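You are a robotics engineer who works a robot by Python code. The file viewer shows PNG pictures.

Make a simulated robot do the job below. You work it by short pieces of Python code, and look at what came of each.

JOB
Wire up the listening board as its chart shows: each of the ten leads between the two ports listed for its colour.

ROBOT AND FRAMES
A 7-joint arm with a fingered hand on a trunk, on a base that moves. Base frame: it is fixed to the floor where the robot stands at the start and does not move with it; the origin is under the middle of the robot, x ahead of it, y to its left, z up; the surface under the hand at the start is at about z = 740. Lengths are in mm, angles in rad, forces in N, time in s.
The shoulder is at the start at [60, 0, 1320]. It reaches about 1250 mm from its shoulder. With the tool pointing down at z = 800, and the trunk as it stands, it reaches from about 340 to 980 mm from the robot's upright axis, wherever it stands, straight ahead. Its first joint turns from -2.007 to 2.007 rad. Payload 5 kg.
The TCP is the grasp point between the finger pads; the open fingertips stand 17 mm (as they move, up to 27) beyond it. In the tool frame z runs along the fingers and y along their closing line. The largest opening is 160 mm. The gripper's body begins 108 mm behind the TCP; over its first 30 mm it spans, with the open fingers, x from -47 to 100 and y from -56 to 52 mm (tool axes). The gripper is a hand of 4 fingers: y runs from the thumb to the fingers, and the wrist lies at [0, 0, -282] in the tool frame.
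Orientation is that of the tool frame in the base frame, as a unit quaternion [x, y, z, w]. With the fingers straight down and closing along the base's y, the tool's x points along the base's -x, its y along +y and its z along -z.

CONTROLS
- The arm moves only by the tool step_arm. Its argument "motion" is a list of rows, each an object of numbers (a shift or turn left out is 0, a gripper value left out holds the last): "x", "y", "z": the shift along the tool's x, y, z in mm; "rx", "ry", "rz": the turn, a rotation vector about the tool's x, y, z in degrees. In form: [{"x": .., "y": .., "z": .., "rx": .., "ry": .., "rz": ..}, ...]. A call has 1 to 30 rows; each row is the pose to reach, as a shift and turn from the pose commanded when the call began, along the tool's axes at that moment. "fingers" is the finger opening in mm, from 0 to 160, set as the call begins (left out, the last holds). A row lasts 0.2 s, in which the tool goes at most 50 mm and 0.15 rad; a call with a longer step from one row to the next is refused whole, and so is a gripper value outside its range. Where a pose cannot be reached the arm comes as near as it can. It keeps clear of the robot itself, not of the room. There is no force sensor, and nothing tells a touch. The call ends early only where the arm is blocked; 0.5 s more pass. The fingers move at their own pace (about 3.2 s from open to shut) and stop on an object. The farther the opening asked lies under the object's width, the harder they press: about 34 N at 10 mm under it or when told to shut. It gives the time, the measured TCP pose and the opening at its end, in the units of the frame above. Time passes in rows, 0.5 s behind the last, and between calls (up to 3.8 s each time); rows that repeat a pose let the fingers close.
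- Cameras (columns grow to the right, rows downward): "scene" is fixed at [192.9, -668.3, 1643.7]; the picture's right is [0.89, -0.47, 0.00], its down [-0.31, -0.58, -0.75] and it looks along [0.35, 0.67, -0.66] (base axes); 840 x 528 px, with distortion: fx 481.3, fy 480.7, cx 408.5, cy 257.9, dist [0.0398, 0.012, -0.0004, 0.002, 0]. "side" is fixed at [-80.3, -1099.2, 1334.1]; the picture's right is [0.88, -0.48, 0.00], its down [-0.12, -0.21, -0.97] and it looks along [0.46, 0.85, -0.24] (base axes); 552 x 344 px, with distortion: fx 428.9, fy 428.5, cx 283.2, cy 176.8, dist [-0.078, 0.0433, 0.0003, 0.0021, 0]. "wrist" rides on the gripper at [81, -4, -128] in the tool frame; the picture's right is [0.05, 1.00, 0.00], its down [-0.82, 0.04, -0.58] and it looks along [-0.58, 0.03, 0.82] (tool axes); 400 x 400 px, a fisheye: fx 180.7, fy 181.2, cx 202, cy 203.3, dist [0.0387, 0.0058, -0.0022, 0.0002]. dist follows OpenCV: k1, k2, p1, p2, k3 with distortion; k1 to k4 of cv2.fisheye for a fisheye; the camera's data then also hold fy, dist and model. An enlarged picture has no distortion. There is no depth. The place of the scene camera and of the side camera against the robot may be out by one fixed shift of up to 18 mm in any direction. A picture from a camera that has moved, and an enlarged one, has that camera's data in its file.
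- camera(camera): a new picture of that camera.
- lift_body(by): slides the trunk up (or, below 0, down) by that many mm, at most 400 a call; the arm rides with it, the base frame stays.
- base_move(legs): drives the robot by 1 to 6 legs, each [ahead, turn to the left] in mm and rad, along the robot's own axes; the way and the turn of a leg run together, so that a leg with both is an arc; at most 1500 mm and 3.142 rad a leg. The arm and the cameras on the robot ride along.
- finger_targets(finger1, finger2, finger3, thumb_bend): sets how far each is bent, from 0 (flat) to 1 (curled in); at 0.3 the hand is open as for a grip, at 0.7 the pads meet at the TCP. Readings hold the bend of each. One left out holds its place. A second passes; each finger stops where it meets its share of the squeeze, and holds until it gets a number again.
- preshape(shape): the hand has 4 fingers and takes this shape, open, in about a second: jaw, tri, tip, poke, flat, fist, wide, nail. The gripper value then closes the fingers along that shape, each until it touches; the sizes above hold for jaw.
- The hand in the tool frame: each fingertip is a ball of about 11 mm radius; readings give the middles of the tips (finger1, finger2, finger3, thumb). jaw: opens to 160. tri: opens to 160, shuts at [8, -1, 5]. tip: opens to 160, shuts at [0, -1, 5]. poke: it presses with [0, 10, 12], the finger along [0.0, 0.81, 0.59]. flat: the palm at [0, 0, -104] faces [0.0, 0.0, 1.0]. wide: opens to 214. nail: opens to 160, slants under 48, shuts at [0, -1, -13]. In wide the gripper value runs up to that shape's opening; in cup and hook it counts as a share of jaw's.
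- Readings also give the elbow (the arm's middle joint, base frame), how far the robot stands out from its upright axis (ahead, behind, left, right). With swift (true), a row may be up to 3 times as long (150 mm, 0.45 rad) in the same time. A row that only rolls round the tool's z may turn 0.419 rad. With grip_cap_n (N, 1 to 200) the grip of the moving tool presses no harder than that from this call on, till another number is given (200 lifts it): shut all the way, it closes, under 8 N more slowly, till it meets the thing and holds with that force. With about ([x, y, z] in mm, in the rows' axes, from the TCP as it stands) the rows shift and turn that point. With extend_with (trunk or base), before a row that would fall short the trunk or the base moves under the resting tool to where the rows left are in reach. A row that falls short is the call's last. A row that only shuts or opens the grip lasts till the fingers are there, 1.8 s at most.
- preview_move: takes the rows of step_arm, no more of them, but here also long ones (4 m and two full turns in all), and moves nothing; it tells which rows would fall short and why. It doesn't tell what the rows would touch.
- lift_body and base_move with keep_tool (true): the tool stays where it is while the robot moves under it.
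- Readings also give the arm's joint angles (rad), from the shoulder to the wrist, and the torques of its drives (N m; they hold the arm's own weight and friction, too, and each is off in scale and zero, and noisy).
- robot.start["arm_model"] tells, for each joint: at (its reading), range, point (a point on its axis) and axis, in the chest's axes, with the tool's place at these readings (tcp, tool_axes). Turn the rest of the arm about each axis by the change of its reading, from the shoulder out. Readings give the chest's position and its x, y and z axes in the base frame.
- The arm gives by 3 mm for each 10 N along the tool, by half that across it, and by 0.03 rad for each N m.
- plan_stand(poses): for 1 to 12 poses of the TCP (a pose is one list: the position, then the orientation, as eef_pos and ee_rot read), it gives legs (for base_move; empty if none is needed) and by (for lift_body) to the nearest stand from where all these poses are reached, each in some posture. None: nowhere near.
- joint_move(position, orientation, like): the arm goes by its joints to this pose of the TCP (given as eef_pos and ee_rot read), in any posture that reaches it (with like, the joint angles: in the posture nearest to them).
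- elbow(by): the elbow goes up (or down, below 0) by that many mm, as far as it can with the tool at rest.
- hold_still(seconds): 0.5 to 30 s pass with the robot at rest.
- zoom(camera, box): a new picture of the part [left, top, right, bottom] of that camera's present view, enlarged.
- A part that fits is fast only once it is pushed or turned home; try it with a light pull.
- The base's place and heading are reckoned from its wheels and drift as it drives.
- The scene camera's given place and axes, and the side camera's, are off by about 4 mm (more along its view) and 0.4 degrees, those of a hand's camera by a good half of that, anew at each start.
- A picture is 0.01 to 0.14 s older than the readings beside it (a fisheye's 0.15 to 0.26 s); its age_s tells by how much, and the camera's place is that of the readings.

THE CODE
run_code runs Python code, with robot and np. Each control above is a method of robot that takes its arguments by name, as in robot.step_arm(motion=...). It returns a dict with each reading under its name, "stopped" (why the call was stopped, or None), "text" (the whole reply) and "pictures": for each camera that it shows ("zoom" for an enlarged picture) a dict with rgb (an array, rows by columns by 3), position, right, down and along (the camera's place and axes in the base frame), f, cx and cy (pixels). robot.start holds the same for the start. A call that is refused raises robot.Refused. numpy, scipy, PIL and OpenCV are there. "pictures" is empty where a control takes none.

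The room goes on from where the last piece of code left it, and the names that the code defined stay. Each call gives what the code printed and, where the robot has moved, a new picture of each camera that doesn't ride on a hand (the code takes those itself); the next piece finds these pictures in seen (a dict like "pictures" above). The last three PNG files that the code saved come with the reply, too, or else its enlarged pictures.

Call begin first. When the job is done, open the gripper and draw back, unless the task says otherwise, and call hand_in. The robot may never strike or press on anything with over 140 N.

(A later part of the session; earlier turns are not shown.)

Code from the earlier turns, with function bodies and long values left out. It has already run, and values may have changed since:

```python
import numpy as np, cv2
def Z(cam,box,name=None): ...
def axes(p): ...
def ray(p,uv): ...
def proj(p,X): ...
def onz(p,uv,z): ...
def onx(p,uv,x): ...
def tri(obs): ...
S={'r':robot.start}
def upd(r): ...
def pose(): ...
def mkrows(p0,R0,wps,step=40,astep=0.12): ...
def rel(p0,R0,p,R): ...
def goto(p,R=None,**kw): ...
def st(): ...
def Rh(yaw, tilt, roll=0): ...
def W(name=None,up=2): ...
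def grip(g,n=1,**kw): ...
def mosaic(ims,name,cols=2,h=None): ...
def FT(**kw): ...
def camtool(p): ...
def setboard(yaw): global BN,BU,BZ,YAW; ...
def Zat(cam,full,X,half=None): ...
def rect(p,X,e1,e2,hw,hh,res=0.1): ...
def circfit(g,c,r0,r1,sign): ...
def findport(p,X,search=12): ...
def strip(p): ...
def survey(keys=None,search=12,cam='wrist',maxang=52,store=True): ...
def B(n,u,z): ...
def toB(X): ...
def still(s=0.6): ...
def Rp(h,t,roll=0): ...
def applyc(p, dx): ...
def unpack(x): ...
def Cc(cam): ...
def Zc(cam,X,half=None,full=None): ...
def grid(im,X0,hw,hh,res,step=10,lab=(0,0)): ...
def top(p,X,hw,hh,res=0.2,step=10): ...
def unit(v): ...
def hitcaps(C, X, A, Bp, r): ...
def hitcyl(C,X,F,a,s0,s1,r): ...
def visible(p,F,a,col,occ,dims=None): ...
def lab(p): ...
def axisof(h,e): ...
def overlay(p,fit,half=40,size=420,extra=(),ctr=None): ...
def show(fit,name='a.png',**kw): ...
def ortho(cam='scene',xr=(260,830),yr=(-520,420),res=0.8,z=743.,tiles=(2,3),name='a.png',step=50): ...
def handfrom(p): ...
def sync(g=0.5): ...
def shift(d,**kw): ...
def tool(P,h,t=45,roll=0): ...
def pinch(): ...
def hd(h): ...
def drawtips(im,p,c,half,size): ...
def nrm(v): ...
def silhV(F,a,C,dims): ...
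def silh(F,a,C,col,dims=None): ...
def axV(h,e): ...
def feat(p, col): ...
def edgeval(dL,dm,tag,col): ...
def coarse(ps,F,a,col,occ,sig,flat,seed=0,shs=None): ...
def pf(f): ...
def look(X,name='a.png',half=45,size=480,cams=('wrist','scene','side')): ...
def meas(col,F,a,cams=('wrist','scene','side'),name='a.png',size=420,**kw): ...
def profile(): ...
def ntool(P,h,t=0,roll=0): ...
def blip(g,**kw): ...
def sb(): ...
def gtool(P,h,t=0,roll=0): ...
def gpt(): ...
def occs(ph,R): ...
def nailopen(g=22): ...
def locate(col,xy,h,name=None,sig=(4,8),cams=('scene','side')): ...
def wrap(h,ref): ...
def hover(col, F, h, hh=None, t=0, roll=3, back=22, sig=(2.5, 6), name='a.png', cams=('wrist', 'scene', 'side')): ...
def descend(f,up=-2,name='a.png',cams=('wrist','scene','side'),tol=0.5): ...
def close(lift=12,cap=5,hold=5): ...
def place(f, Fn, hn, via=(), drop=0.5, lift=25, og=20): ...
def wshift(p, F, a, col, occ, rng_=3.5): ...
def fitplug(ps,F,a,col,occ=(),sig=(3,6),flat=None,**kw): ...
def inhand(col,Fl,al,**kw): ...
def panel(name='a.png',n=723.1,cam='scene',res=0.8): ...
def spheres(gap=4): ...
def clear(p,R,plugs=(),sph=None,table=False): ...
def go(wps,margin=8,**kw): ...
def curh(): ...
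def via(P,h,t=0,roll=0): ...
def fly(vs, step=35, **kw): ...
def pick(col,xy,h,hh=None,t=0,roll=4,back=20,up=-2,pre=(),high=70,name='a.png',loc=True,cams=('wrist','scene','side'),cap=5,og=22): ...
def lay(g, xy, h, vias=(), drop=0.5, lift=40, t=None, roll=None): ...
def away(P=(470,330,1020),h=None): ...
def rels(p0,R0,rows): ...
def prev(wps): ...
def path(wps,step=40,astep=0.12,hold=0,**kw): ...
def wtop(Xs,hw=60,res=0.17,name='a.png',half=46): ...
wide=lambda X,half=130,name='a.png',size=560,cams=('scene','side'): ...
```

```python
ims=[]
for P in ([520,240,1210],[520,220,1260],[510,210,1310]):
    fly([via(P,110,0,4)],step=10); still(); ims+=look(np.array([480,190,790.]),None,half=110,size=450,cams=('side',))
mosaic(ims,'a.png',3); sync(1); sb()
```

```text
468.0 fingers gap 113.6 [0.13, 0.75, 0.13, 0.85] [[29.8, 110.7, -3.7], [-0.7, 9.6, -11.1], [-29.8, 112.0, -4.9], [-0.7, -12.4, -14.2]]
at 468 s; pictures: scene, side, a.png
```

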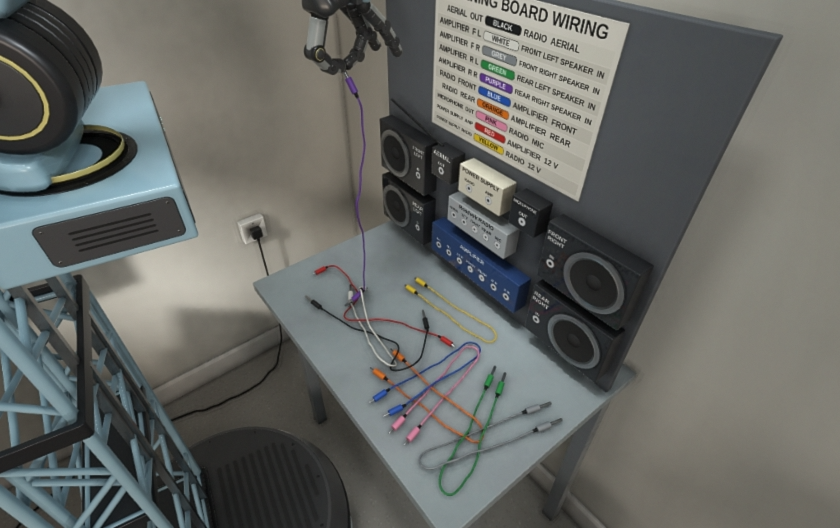

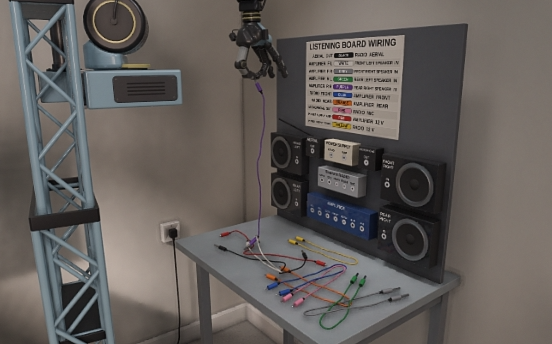

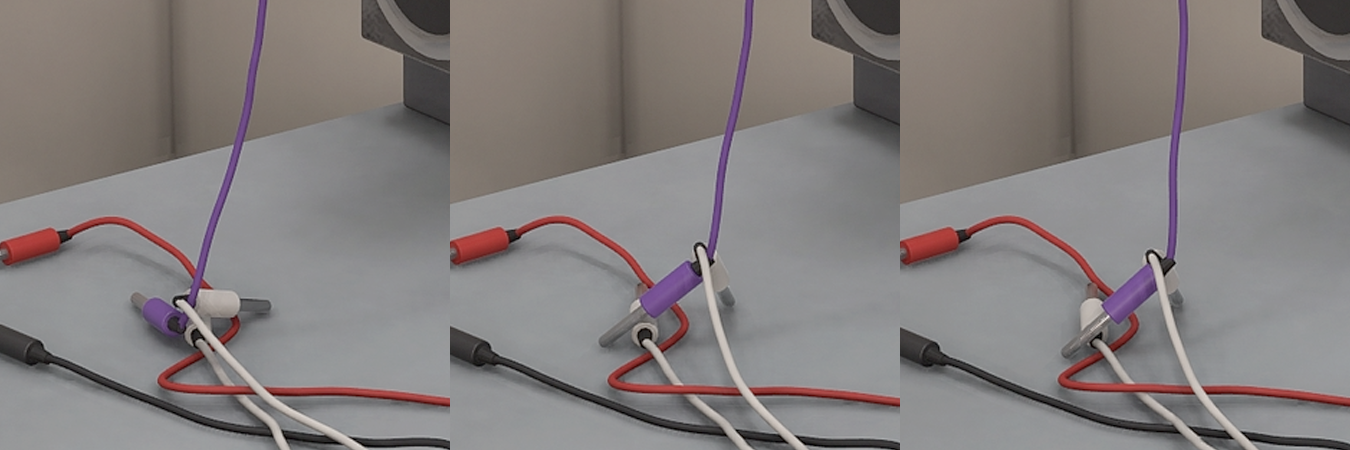

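```python
look(gpt()+[0,0,-20],half=50,size=480);
```

```text
at 468 s; pictures: a.png
```

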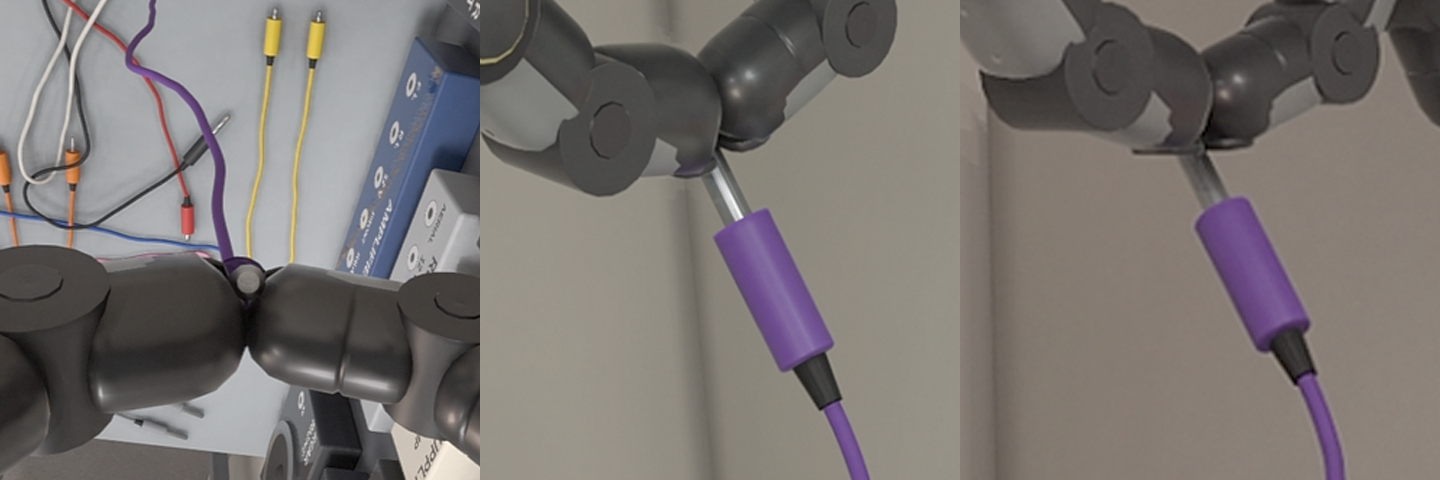

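```python
upd(robot.step_arm(motion=[{}],fingers=0,grip_cap_n=9)); FT(finger1=0,finger3=0); sb()
ims=[]
for P in ([510,200,1335],[510,190,1360],[510,190,1385]):
    fly([via(P,110,0,4)],step=8); still(); ims+=look(np.array([480,190,800.]),None,half=110,size=450,cams=('side',))
mosaic(ims,'a.png',3); sync(1); st()
```

```text
469.7 fingers gap 118.6 [0.07, 0.75, 0.04, 0.85] [[29.5, 116.8, -7.7], [-0.7, 9.6, -11.1], [-29.8, 122.3, -11.5], [-0.2, -12.6, -13.0]]
t 476.0 p [512.5, 190.9, 1382.5] gap 118.2 bend [0.07, 0.75, 0.03, 0.85] tips [[29.8, 116.4, -8.3], [-0.7, 9.6, -11.1], [-29.7, 122.0, -13.4], [-0.2, -12.6, -13.0]] q [0.44, 0.175, 0.915, 2.192, -0.211, 0.782, 0.255] elbow [175.0, -18.1, 1935.5]
at 477 s; pictures: scene, side, a.png
```

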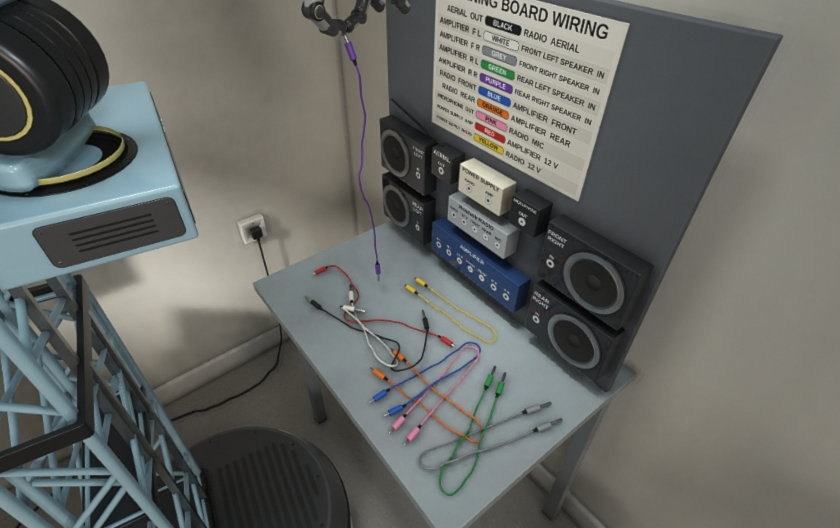

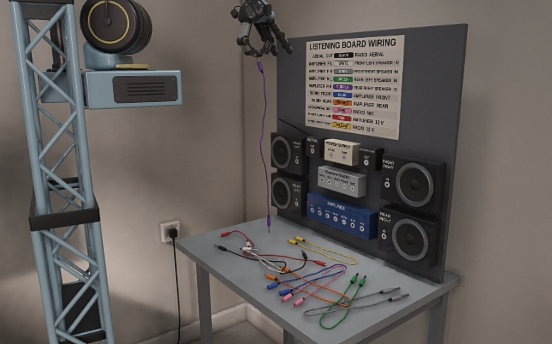

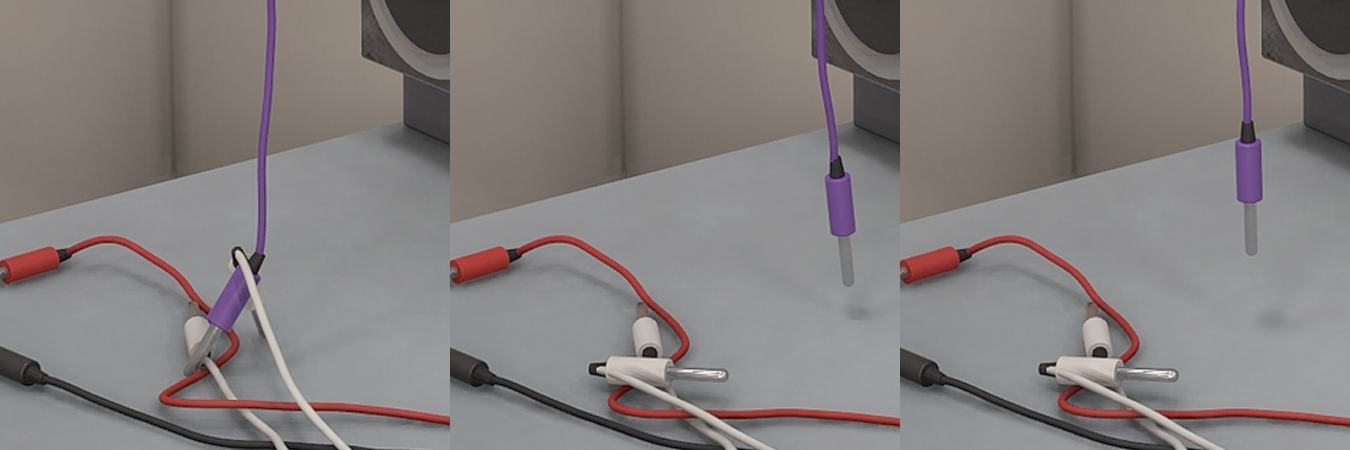

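```python
ortho(xr=(260,760),yr=(-420,450),res=0.75)
```

```text
at 477 s; pictures: a.png
```

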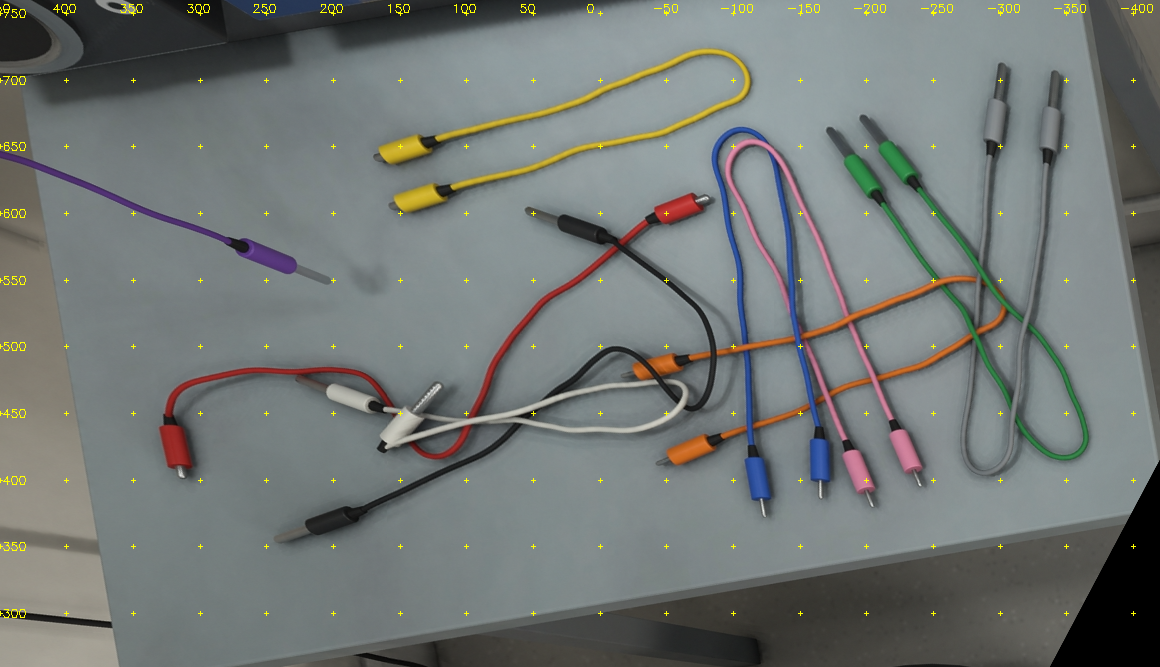

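```python
fly([via([520,190,1385],180,0,4),via([585,185,1385],180,0,4)],step=15); still(2.5)
fly([via([585,185,1355],180,0,4),via([510,185,1290],180,0,4)],step=12)
fly([via([385,205,1165],165,0,4),via([335,275,1095],100,0,4),via([400,345,1020],20,0,4),via([530,345,900],0,0,4),via([595,335,800],0,0,0),via([605,335,762],0,0,0)],step=18); still(); sync(1)
grip(20,1,grip_cap_n=200); shift([-10,0,50],step=12)
away((400,400,1020),0); ortho(xr=(260,760),yr=(-420,450),res=0.8);
```

```text
Traceback (most recent call last):
  File "code61", line 4, in <module>
    fly([via([385,205,1165],165,0,4),via([335,275,1095],100,0,4),via([400,345,1020],20,0,4),via([530,345,900],0,0,4),via([595,335,800],0,0,0),via([605,335,762],0,0,0)],step=18); still(); sync(1)
    ~~~^^^^^^^^^^^^^^^^^^^^^^^^^^^^^^^^^^^^^^^^^^^^^^^^^^^^^^^^^^^^^^^^^^^^^^^^^^^^^^^^^^^^^^^^^^^^^^^^^^^^^^^^^^^^^^^^^^^^^^^^^^^^^^^^^^^^^^^^^^^^^^^^^^^^^^^^^^^^^^^^^^^^^^^^^
  File "code37", line 45, in fly
    r=go(wps,step=step,**kw); S['h']=h0; S['tr']=(t0,r0); return r
  File "code37", line 29, in go
    if c[0]<margin and c[0]<clear(*S['cmd'],DONE)[0]-0.5: raise RuntimeError('too near the board: %.1f %s'%c)
                                                          ^^^^^^^^^^^^^^^^^^^^^^^^^^^^^^^^^^^^^^^^^^^^^^^^^^^
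RuntimeError: too near the board: -33.7 cam
at 486 s; pictures: scene, side
```

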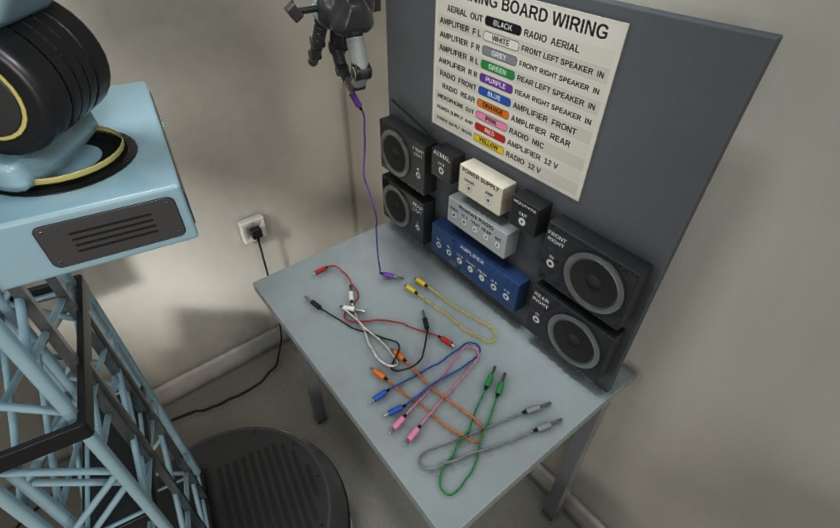

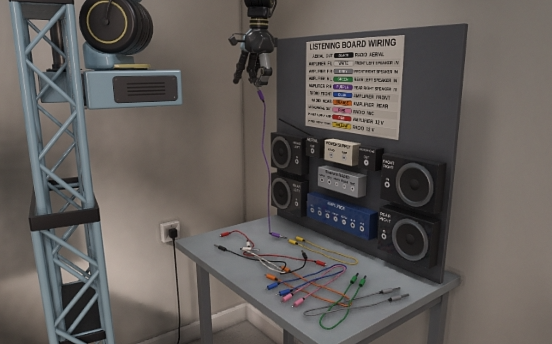

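```python
fly([via([385,205,1165],165,0,4),via([325,275,1090],100,0,4),via([385,345,1010],20,0,4),via([500,340,890],0,0,4),via([545,330,800],0,0,0),via([552,330,762],0,0,0)],step=18); still(); sync(1)
grip(20,1,grip_cap_n=200); shift([-10,0,50],step=12)
away((400,400,1020),0); ortho(xr=(260,760),yr=(-420,450),res=0.8);
```

```text
at 506 s; pictures: scene, side, a.png
```

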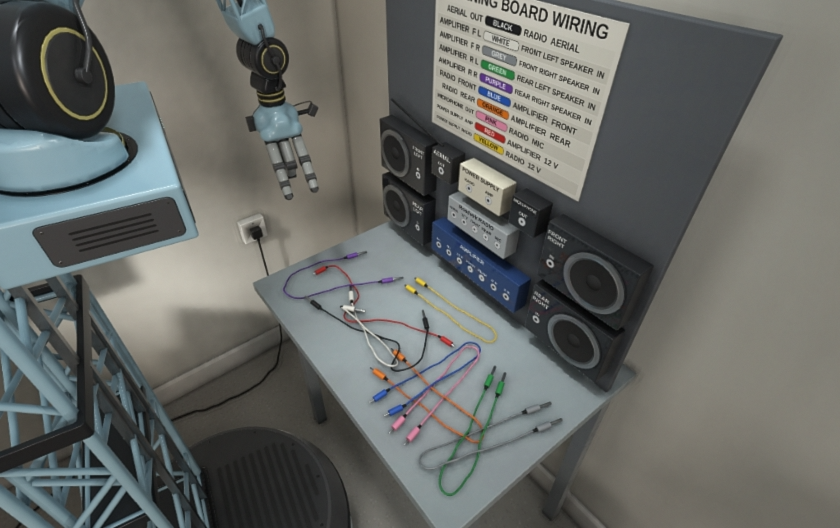

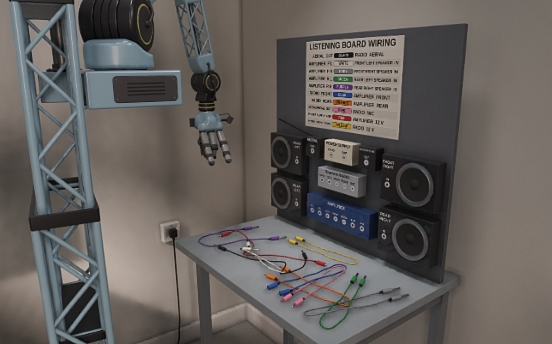

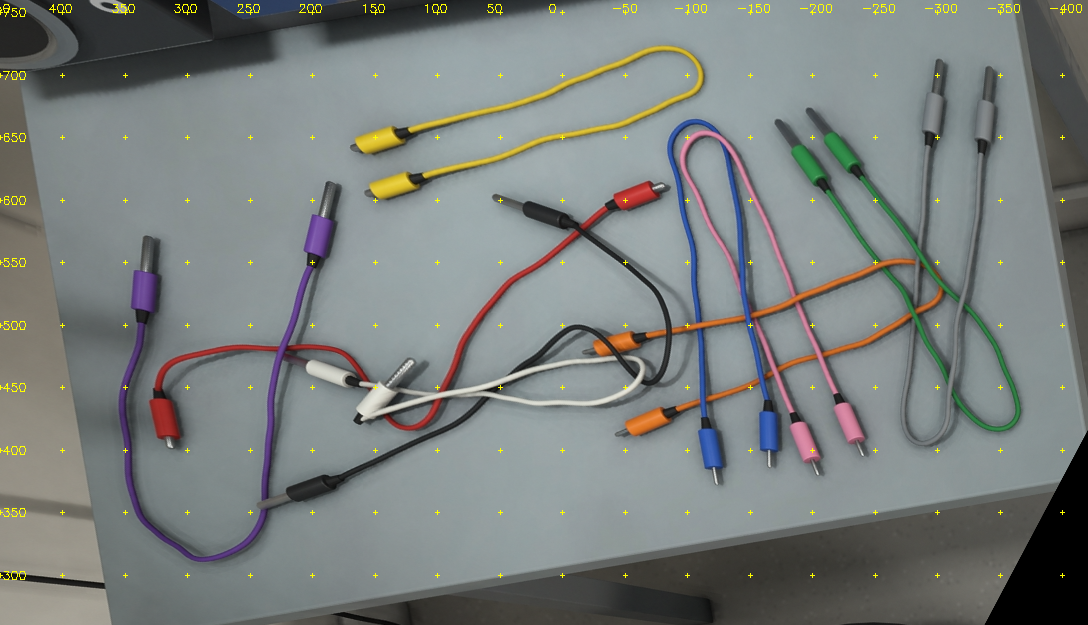

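```python
g=pick('green',np.array([639,-190.]),36,back=-17,up=-1.0,og=15,roll=10,cap=7,pre=[via([520,-120,950],30,0,4)])
```

```text
green F [ 638.47 -190.26  746.05] h 35.7 e 0.0 q ['68/68', '59/64'] sh [] sd [0.15 0.13 0.09 0.21 0.16]
green F [ 638.43 -190.27  746.06] h 35.7 e -0.0 q ['47/52', '65/67', '57/59'] sh [-1.16 -0.09  0.1 ] sd [0.18 0.15 0.09 0.16 0.16]
 dz 4 err [-1.69  0.28  1.3 ] q ['62/62', '65/68', '57/64'] tq [-43.18, -3.48, -2.3]
 dz 0 err [-0.09  0.82  0.47] q ['62/62', '64/67', '56/63'] tq [-42.59, -1.91, -2.37]
 dz 0 err [0.05 0.81 0.47] q ['63/63', '64/67', '55/63'] tq [-41.83, -3.51, -2.44]
521.2 fingers gap 108.8 [0.18, 0.75, 0.16, 0.84] [[30.2, 105.2, -2.8], [0.3, 8.1, -11.6], [-29.4, 108.9, -2.9], [0.3, -13.4, -13.4]]
inhand: back -18.0 deep 0.3 lat -0.6 tilt -0.6 yaw -0.1 F [ 637.02 -189.26  756.63] q ['44/45', '48/51', '36/47'] sh [-1.8   0.63  0.42]
at 522 s; pictures: scene, side, a.png
```

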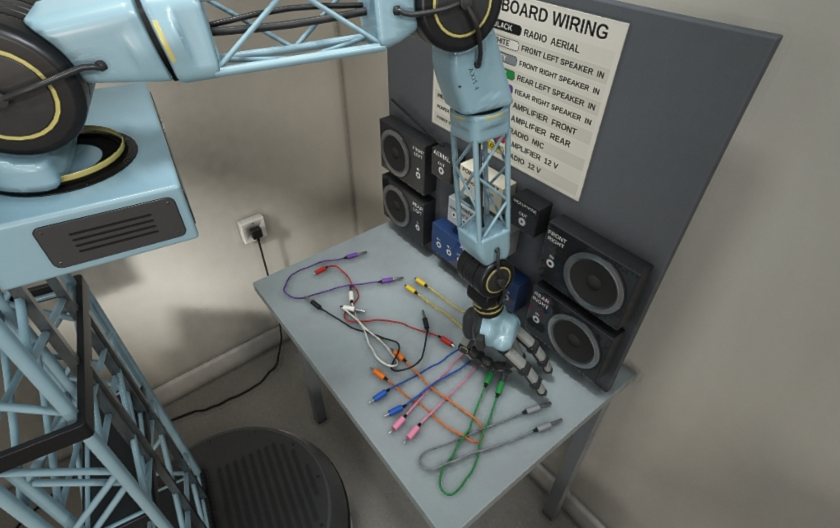

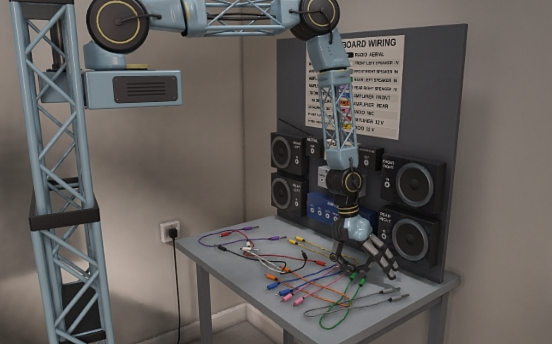

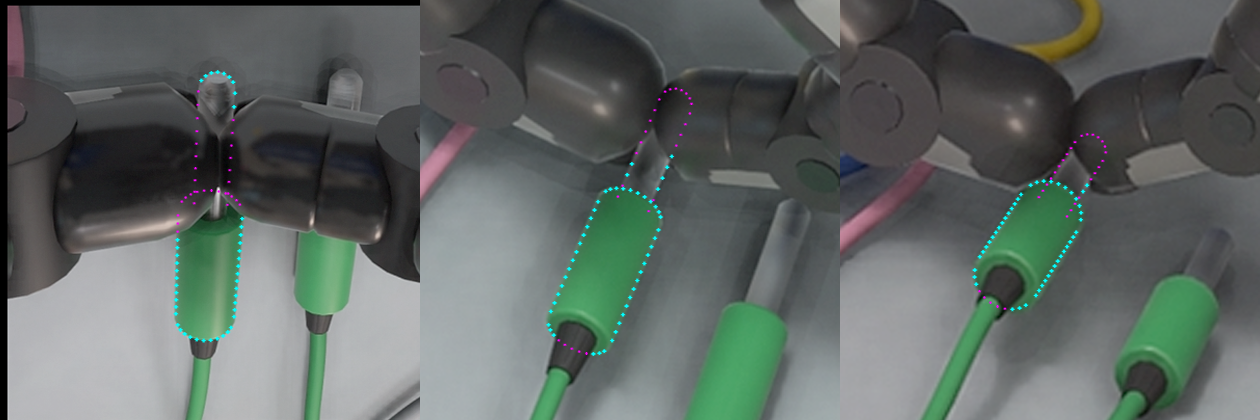

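```python
fly([via([625,-140,795],42,0,6),via([590,-10,850],60,0,4),via([565,60,960],65,0,4)],step=15); still(); sync(1); sb()
wide([540,-230,770],cams=('scene',),half=190,size=700);
```

```text
528.4 fingers gap 110.1 [0.17, 0.75, 0.14, 0.84] [[29.5, 107.8, -4.5], [0.3, 8.1, -11.6], [-29.6, 110.6, -3.9], [0.3, -13.4, -13.4]]
at 529 s; pictures: scene, side, a.png
```

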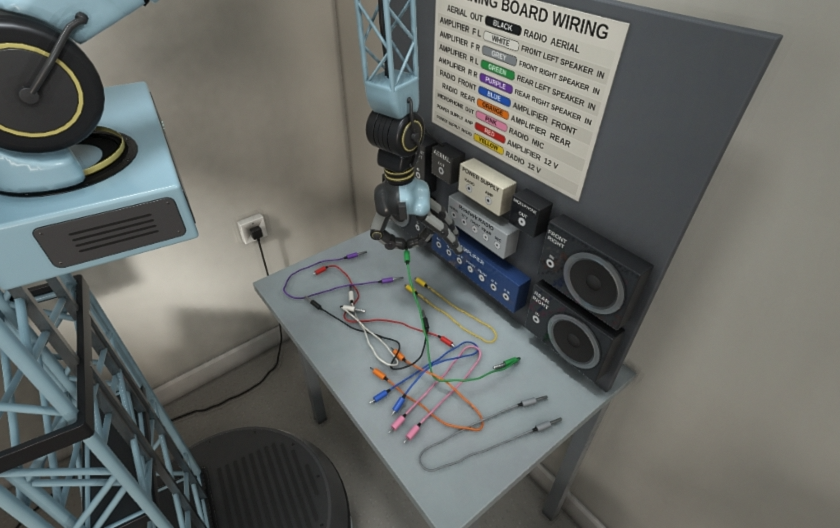

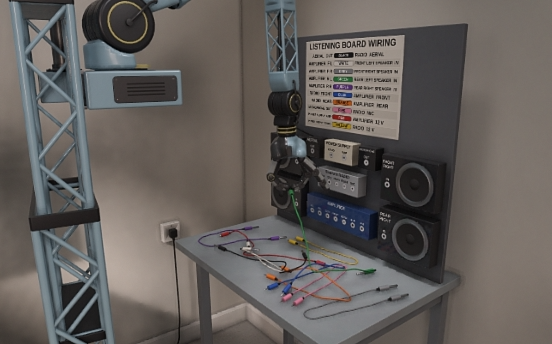

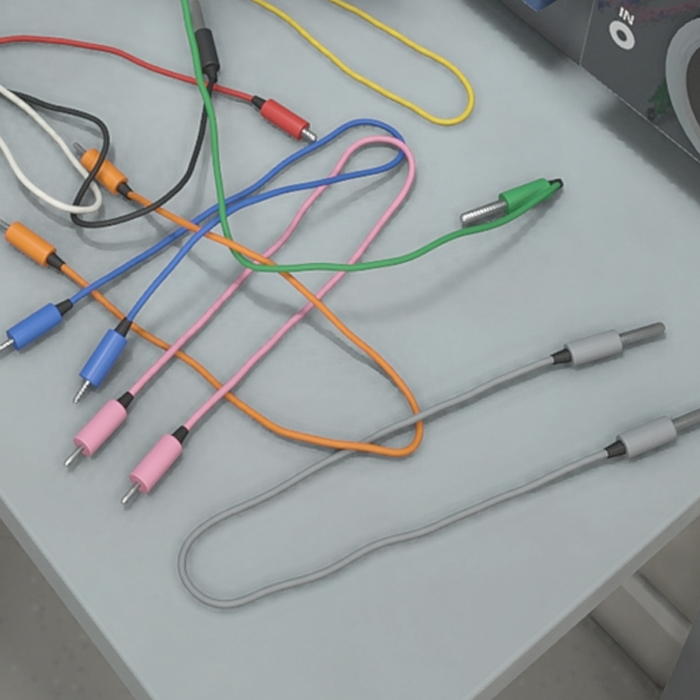

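```python
fly([via([570,-60,1120],65,0,4),via([590,-170,1300],65,0,4),via([590,-190,1410],65,0,4)],step=15); still(1.5)
fly([via([450,-60,1410],100,0,4),via([365,-10,1410],100,0,4)],step=12); still(3); sync(1); sb()
wide([370,-40,790],cams=('scene','side'),half=120,size=500);
```

```text
553.2 fingers gap 110.1 [0.17, 0.75, 0.14, 0.84] [[29.5, 107.8, -4.5], [0.3, 8.1, -11.6], [-29.6, 110.6, -3.9], [0.3, -13.4, -13.4]]
at 554 s; pictures: scene, side, a.png
```

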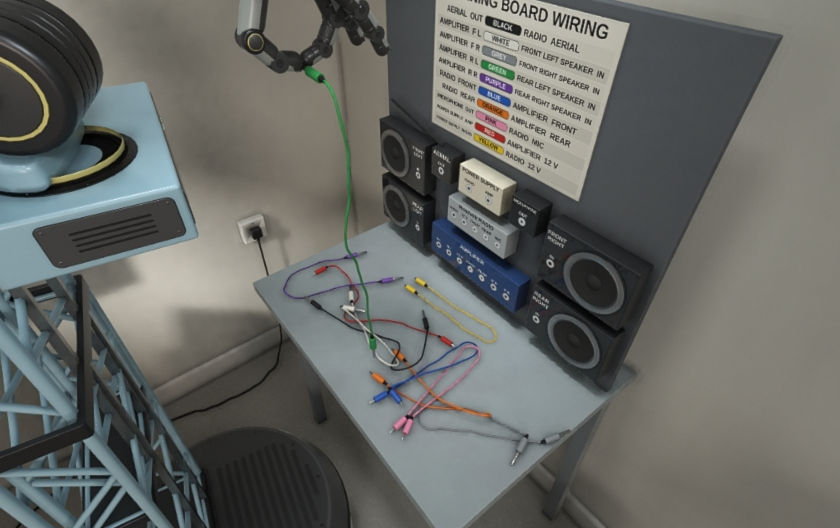

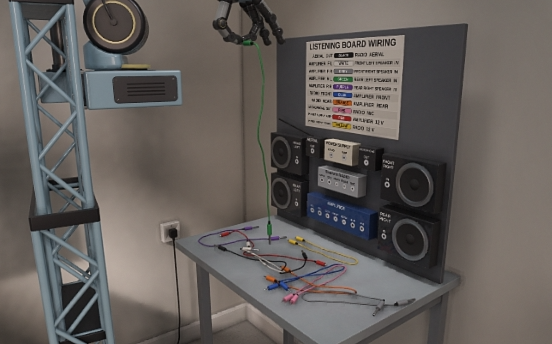

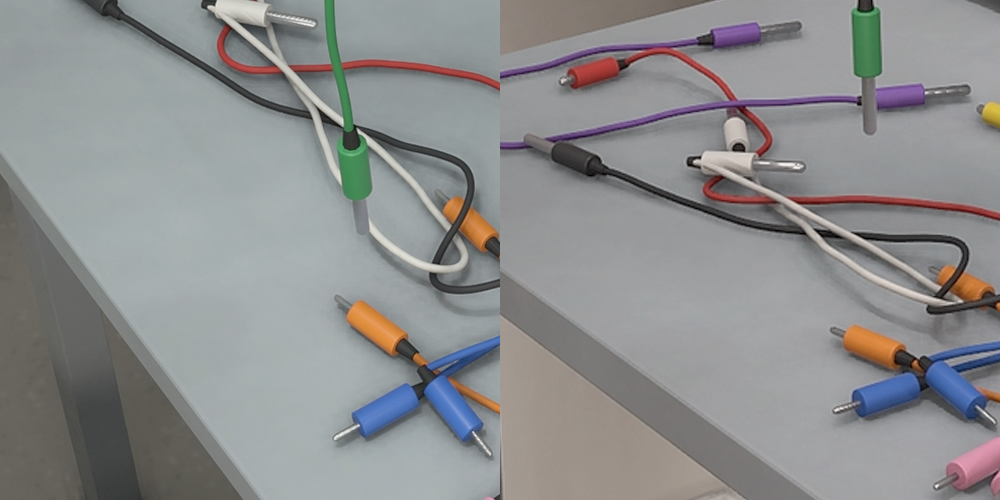

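```python
ortho(xr=(300,740),yr=(-460,100),res=0.55,tiles=(2,2)); st()
```

```text
t 553.2 p [369.1, -10.4, 1409.9] gap 110.1 bend [0.17, 0.75, 0.14, 0.84] tips [[29.5, 107.8, -4.5], [0.3, 8.1, -11.6], [-29.6, 110.6, -3.9], [0.3, -13.4, -13.4]] q [0.26, -0.29, 0.175, 2.517, 0.094, 0.85, -0.33] elbow [-36.5, 35.2, 1940.5]
at 554 s; pictures: a.png
```

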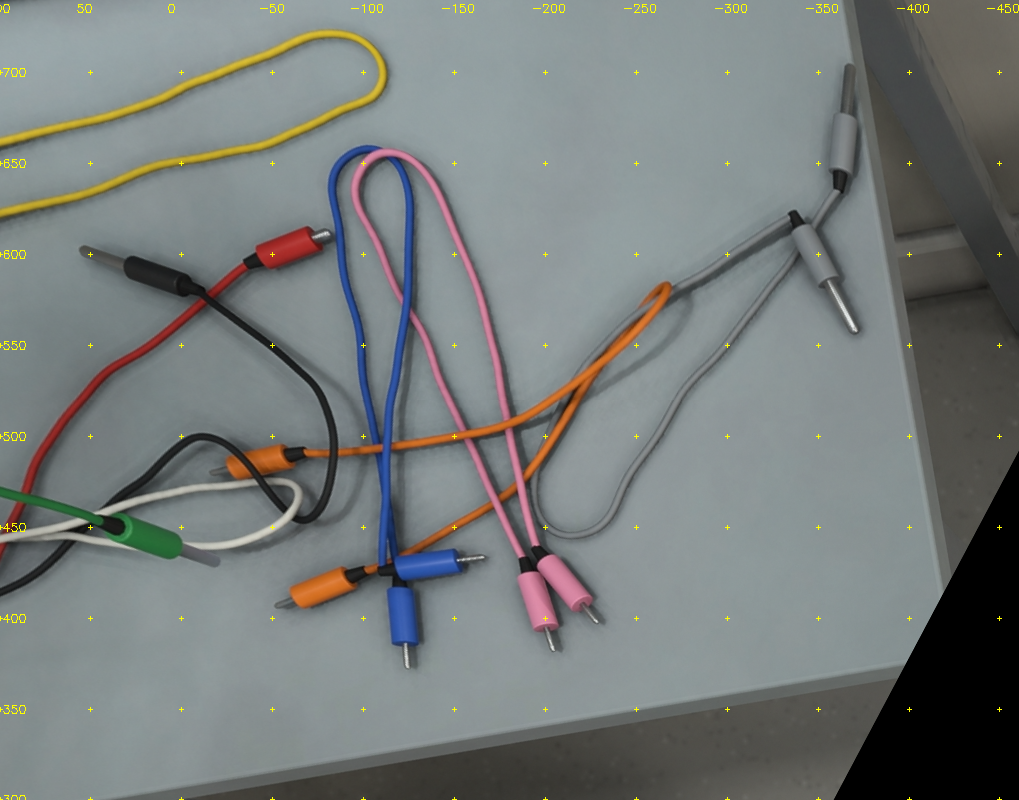

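```python
def laypath(Ls,z0,off=42,zend=775,h0=None,step=16):
    # Ls: points of the cable on the table, from the lower plug's tip on; z0: hand height when the tip touches
    Ls=np.array(Ls,float); d=np.diff(Ls,axis=0); hs=np.degrees(np.unwrap(np.arctan2(d[:,1],d[:,0]))); hs+=wrap(hs[0],curh() if h0 is None else h0)-hs[0]
    hv=np.r_[hs[0],(hs[1:]+hs[:-1])/2,hs[-1]]; s=np.r_[0,np.cumsum(np.linalg.norm(d,axis=1))]; vs=[]
    for L,h,si in zip(Ls,hv,s): vs.append(via(np.r_[L+off*hd(h)[:2],max(z0-si,zend)],h,0,0))
    return vs
vs=laypath([(355,-62),(344,8),(320,170),(362,200),(392,145),(396,45),(420,5),(462,10)],1312)
for v in vs: print(v[0],round(v[1]))
fly([via(vs[0][0]+[0,0,70],vs[0][1],0,0)],step=10); still(2)
fly(vs,step=16); still(); sync(1); print(gpt())
shift([8,0,762-gpt()[2]],step=8); grip(20,1,grip_cap_n=200); shift([0,0,60],step=12)
away((400,400,1020),0); ortho(xr=(260,760),yr=(-420,450),res=0.8);
```

```text
[ 348.48  -20.51 1312.  ] 99
[ 337.66   49.52 1241.14] 99
[ 336.42  208.66 1077.37] 67
[ 402.94  190.6  1025.76] -13
[403.19 104.52 963.11] -75
[408.02   4.76 863.03] -73
[457.71 -13.49 816.38] -26
[503.71  14.96 775.  ] 7
Traceback (most recent call last):
  File "code67", line 11, in <module>
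    fly(vs,step=16); still(); sync(1); print(gpt())
    ~~~^^^^^^^^^^^^
  File "code37", line 45, in fly
    r=go(wps,step=step,**kw); S['h']=h0; S['tr']=(t0,r0); return r
  File "code37", line 31, in go
    if not t.startswith('every'): raise RuntimeError(t)
                                  ^^^^^^^^^^^^^^^^^^^^^
RuntimeError: would fall short: row 1, 2, 3, 4, 5, 6, 7, 8, 9 (row 1: joint 4 at its end (1 is at the shoulder); short by 70.0 mm and 0.0 rad; another posture of the arm reaches the last pose; with extend_with the robot looks for a place from which the rows are in reach)
at 558 s; pictures: scene, side
```

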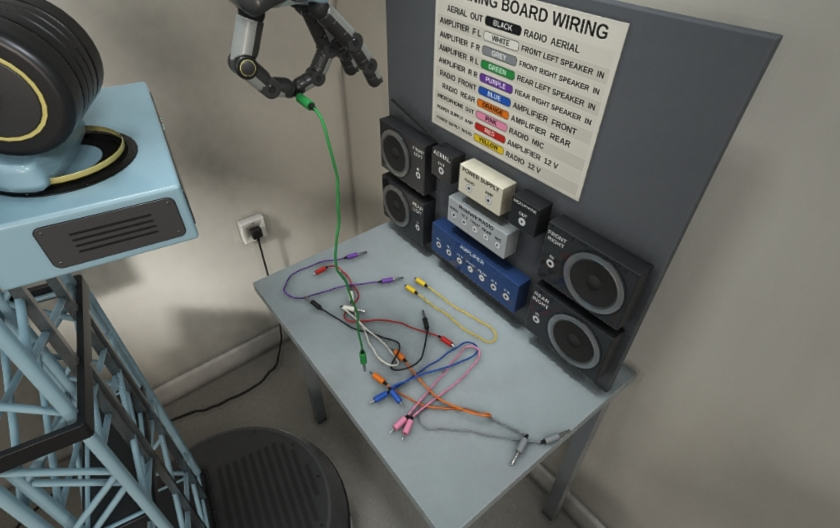

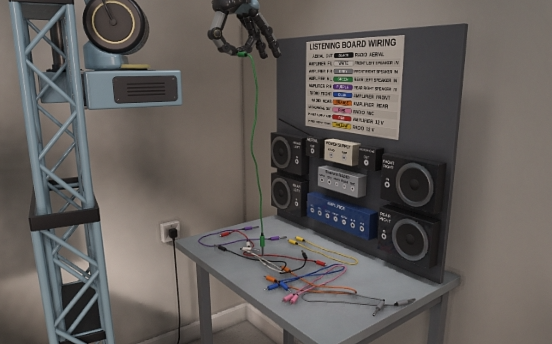

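```python
def lean(vs,amt=25):
    out=[]
    for P,h,t,r in vs:
        k=amt*np.clip((P[2]-850)/150,0,1)*np.clip((470-np.hypot(P[0],P[1]))/80,0,1); out.append((P,h,t-k*np.cos(np.radians(h)),r-k*np.sin(np.radians(h))))
    return out
vs=lean(vs)
fly([(vs[0][0]+[0,0,70],)+vs[0][1:]],step=10); still(2)
fly(vs,step=16); still(); sync(1); print(gpt())
shift([8,0,762-gpt()[2]],step=8); grip(20,1,grip_cap_n=200); shift([0,0,60],step=12)
away((400,400,1020),0); ortho(xr=(260,760),yr=(-420,450),res=0.8);
```

```text
[504.56  13.4  775.28]
at 586 s; pictures: scene, side, a.png
```

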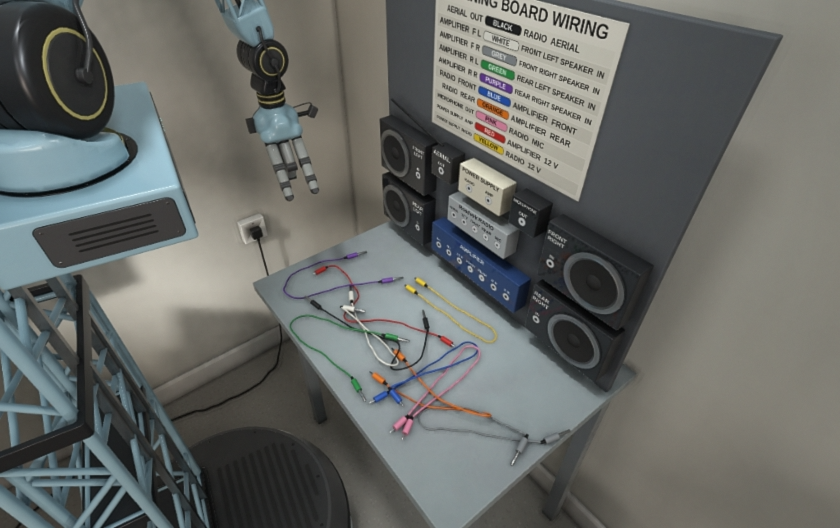

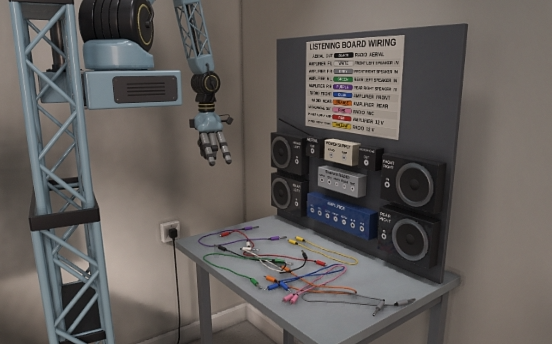

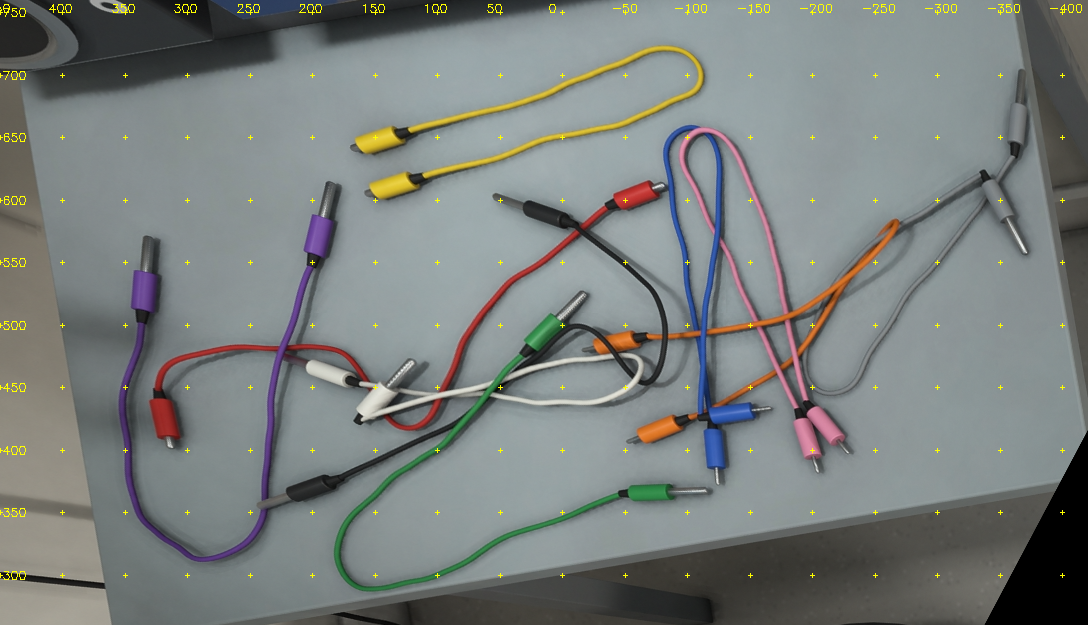

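```python
g=pick('grey',np.array([676,-365.]),-3,back=18,cap=8,pre=[via([500,-250,950],0,0,4)],name='b.png')
fly([via([640,-360,850],-3,0,0),via([560,-300,1000],-3,0,0),via([560,-280,1130],-3,0,0)],step=15); still(); sync(1); sb()
wide([560,-260,790],cams=('scene','side'),half=130,size=520);
```

```text
grey F [ 673.52 -366.04  746.04] h -5.4 e -0.0 q ['41/69', '45/67'] sh [] sd [0.21 0.1  0.09 0.27 0.16]
grey F [ 673.4  -366.36  746.05] h -5.9 e -0.0 q ['53/71', '8/23', '21/29'] sh [-1.14  1.21  0.07] sd [0.28 0.18 0.1  0.2  0.17]
 dz 4 err [ 1.68  0.98 -1.46] q ['56/72', '10/23', '5/24'] tq [-46.7, -2.53, -5.43]
 dz 0 err [ 0.55 -1.   -0.38] q ['51/68', '15/24', '13/31'] tq [-46.4, -2.98, -5.75]
 dz 0 err [-0.33  0.8   0.56] q ['55/70', '14/22', '12/25'] tq [-46.45, -1.89, -5.65]
601.6 fingers gap 116.5 [0.12, 0.74, 0.16, 0.59] [[29.9, 111.3, -4.3], [0.3, 11.7, -12.2], [-29.6, 107.3, -1.6], [-0.2, -16.0, -14.0]]
inhand: back 18.6 deep 1.3 lat -0.4 tilt 0.2 yaw 0.3 F [ 675.26 -367.91  757.53] q ['41/47', '1/11', '5/12'] sh [-0.23 -0.39  0.01]
609.6 fingers gap 112.5 [0.15, 0.74, 0.15, 0.59] [[30.4, 106.1, 0.7], [0.3, 11.7, -12.2], [-30.1, 110.1, -2.8], [-0.2, -16.0, -14.0]]
at 610 s; pictures: scene, side, b.png, a.png
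```

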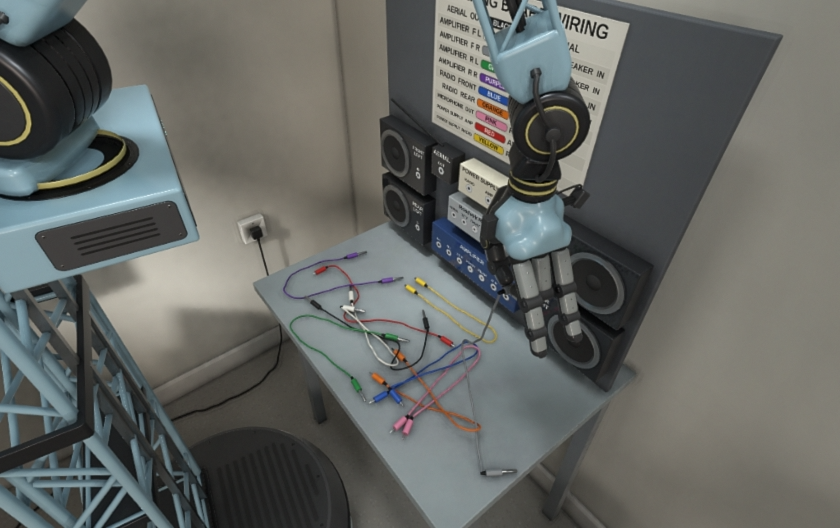

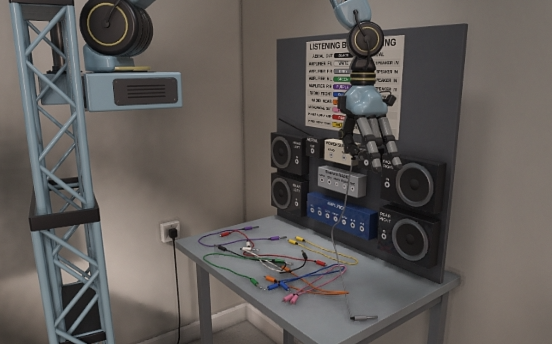

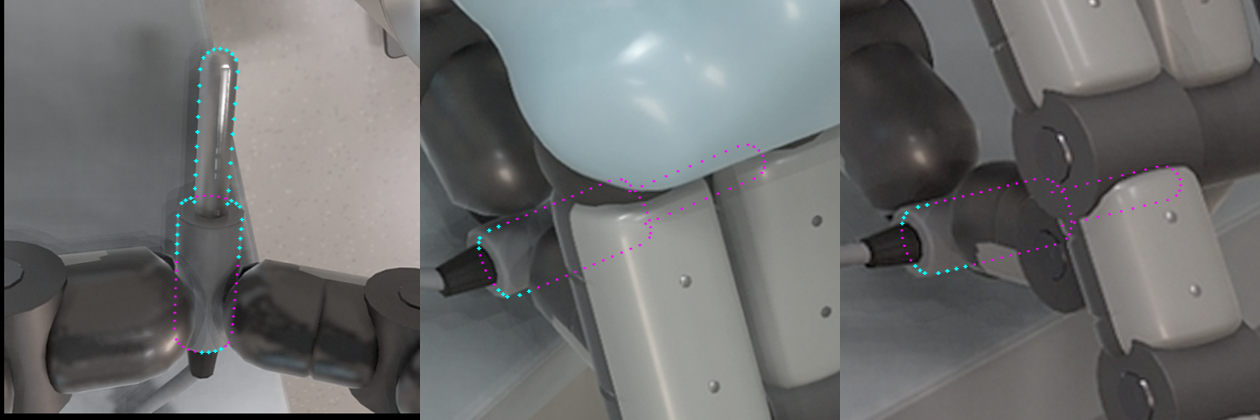

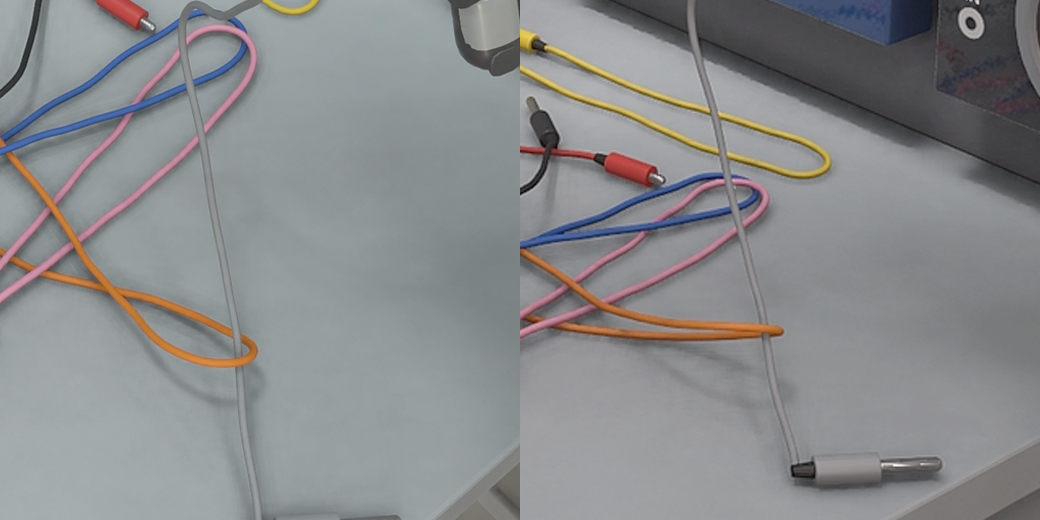

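```python
ims=[]
for P in ([560,-280,1250],[555,-265,1330],[550,-255,1400]):
    fly([via(P,-3,0,0)],step=10); still(); ims+=look(np.array([520,-270,810.]),None,half=130,size=450,cams=('side',))
mosaic(ims,'a.png',3); sync(1); sb()
```

```text
620.8 fingers gap 112.5 [0.15, 0.74, 0.15, 0.59] [[30.4, 106.1, 0.7], [0.3, 11.7, -12.2], [-30.1, 110.1, -2.8], [-0.2, -16.0, -14.0]]
at 621 s; pictures: scene, side, a.png
```

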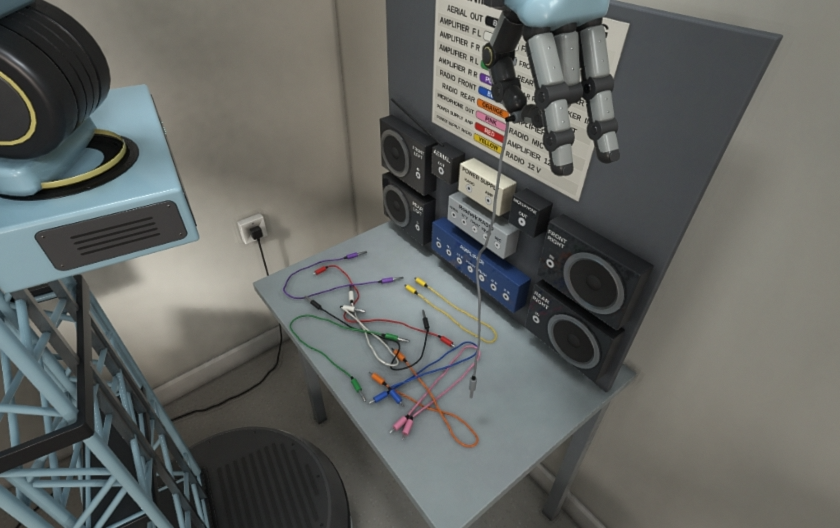

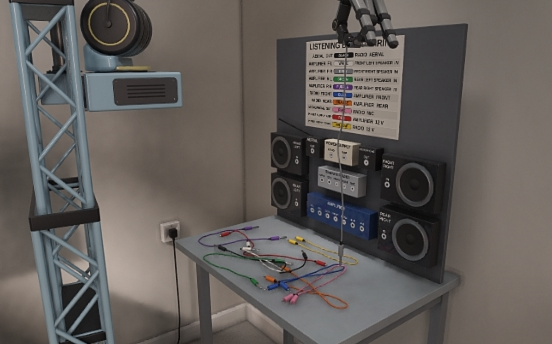

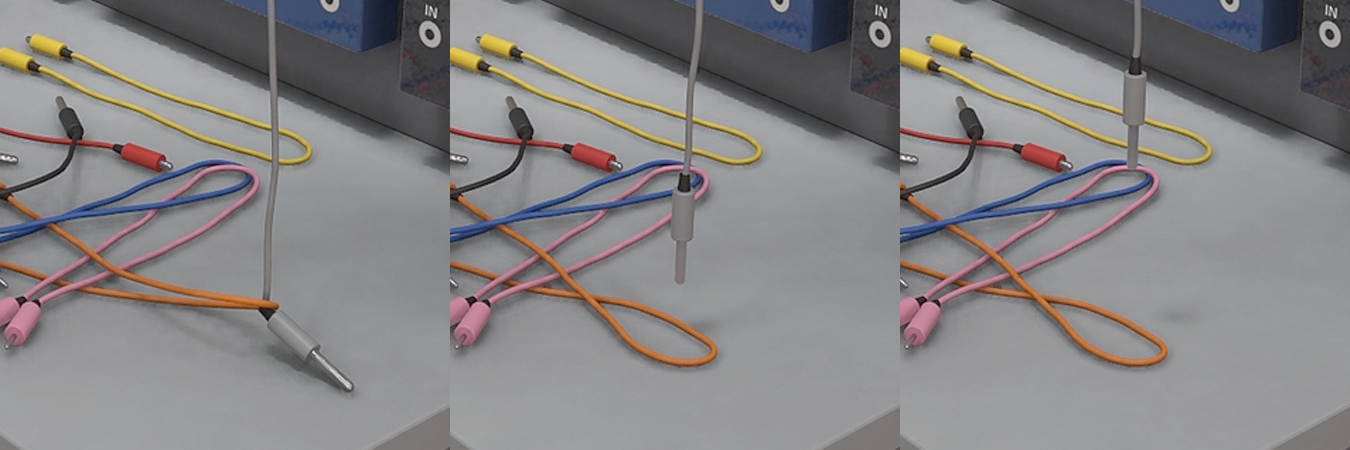

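```python
vs=laypath([(585,-332),(515,-345),(420,-372),(388,-330),(408,-272),(500,-245),(590,-238)],1285,off=26,h0=190)
vs=lean(vs)
for v in vs: print(v[0],np.round(v[1:]))
fly([via([560,-300,1380],100,0,0),(vs[0][0]+[0,0,60],)+vs[0][1:]],step=12); still(2.5)
fly(vs,step=16)
g['hh']=g['ph']=0; S['tr']=(0,0); g=inhand('grey',g['Fl'],g['al'],sig=(2,8),name='b.png'); g['hh']=g['ph']=0
lay(g,np.array([655,-236.]),3,drop=1)
away((400,400,1020),0); ortho(xr=(300,760),yr=(-440,60),res=0.7,tiles=(2,2));
```

```text
[ 559.44 -336.75 1285.  ] [191.   0.   0.]
[ 489.69 -350.93 1213.8 ] [193.   0.   0.]
[ 395.33 -363.79 1115.04] [162.   0.   0.]
[ 383.87 -304.33 1062.24] [99.  0.  0.]
[ 426.81 -254.05 1000.89] [44.  0.  0.]
[ 525.57 -240.31  905.01] [10.  0.  0.]
[ 615.92 -235.98  814.74] [4. 0. 0.]
inhand: back 18.8 deep 1.4 lat -0.1 tilt -0.4 yaw -0.2 F [ 637.4  -233.85  817.37] q ['47/49', '3/8', '6/11'] sh [-0.25  1.    0.15]
at 655 s; pictures: scene, side, b.png, a.png
```

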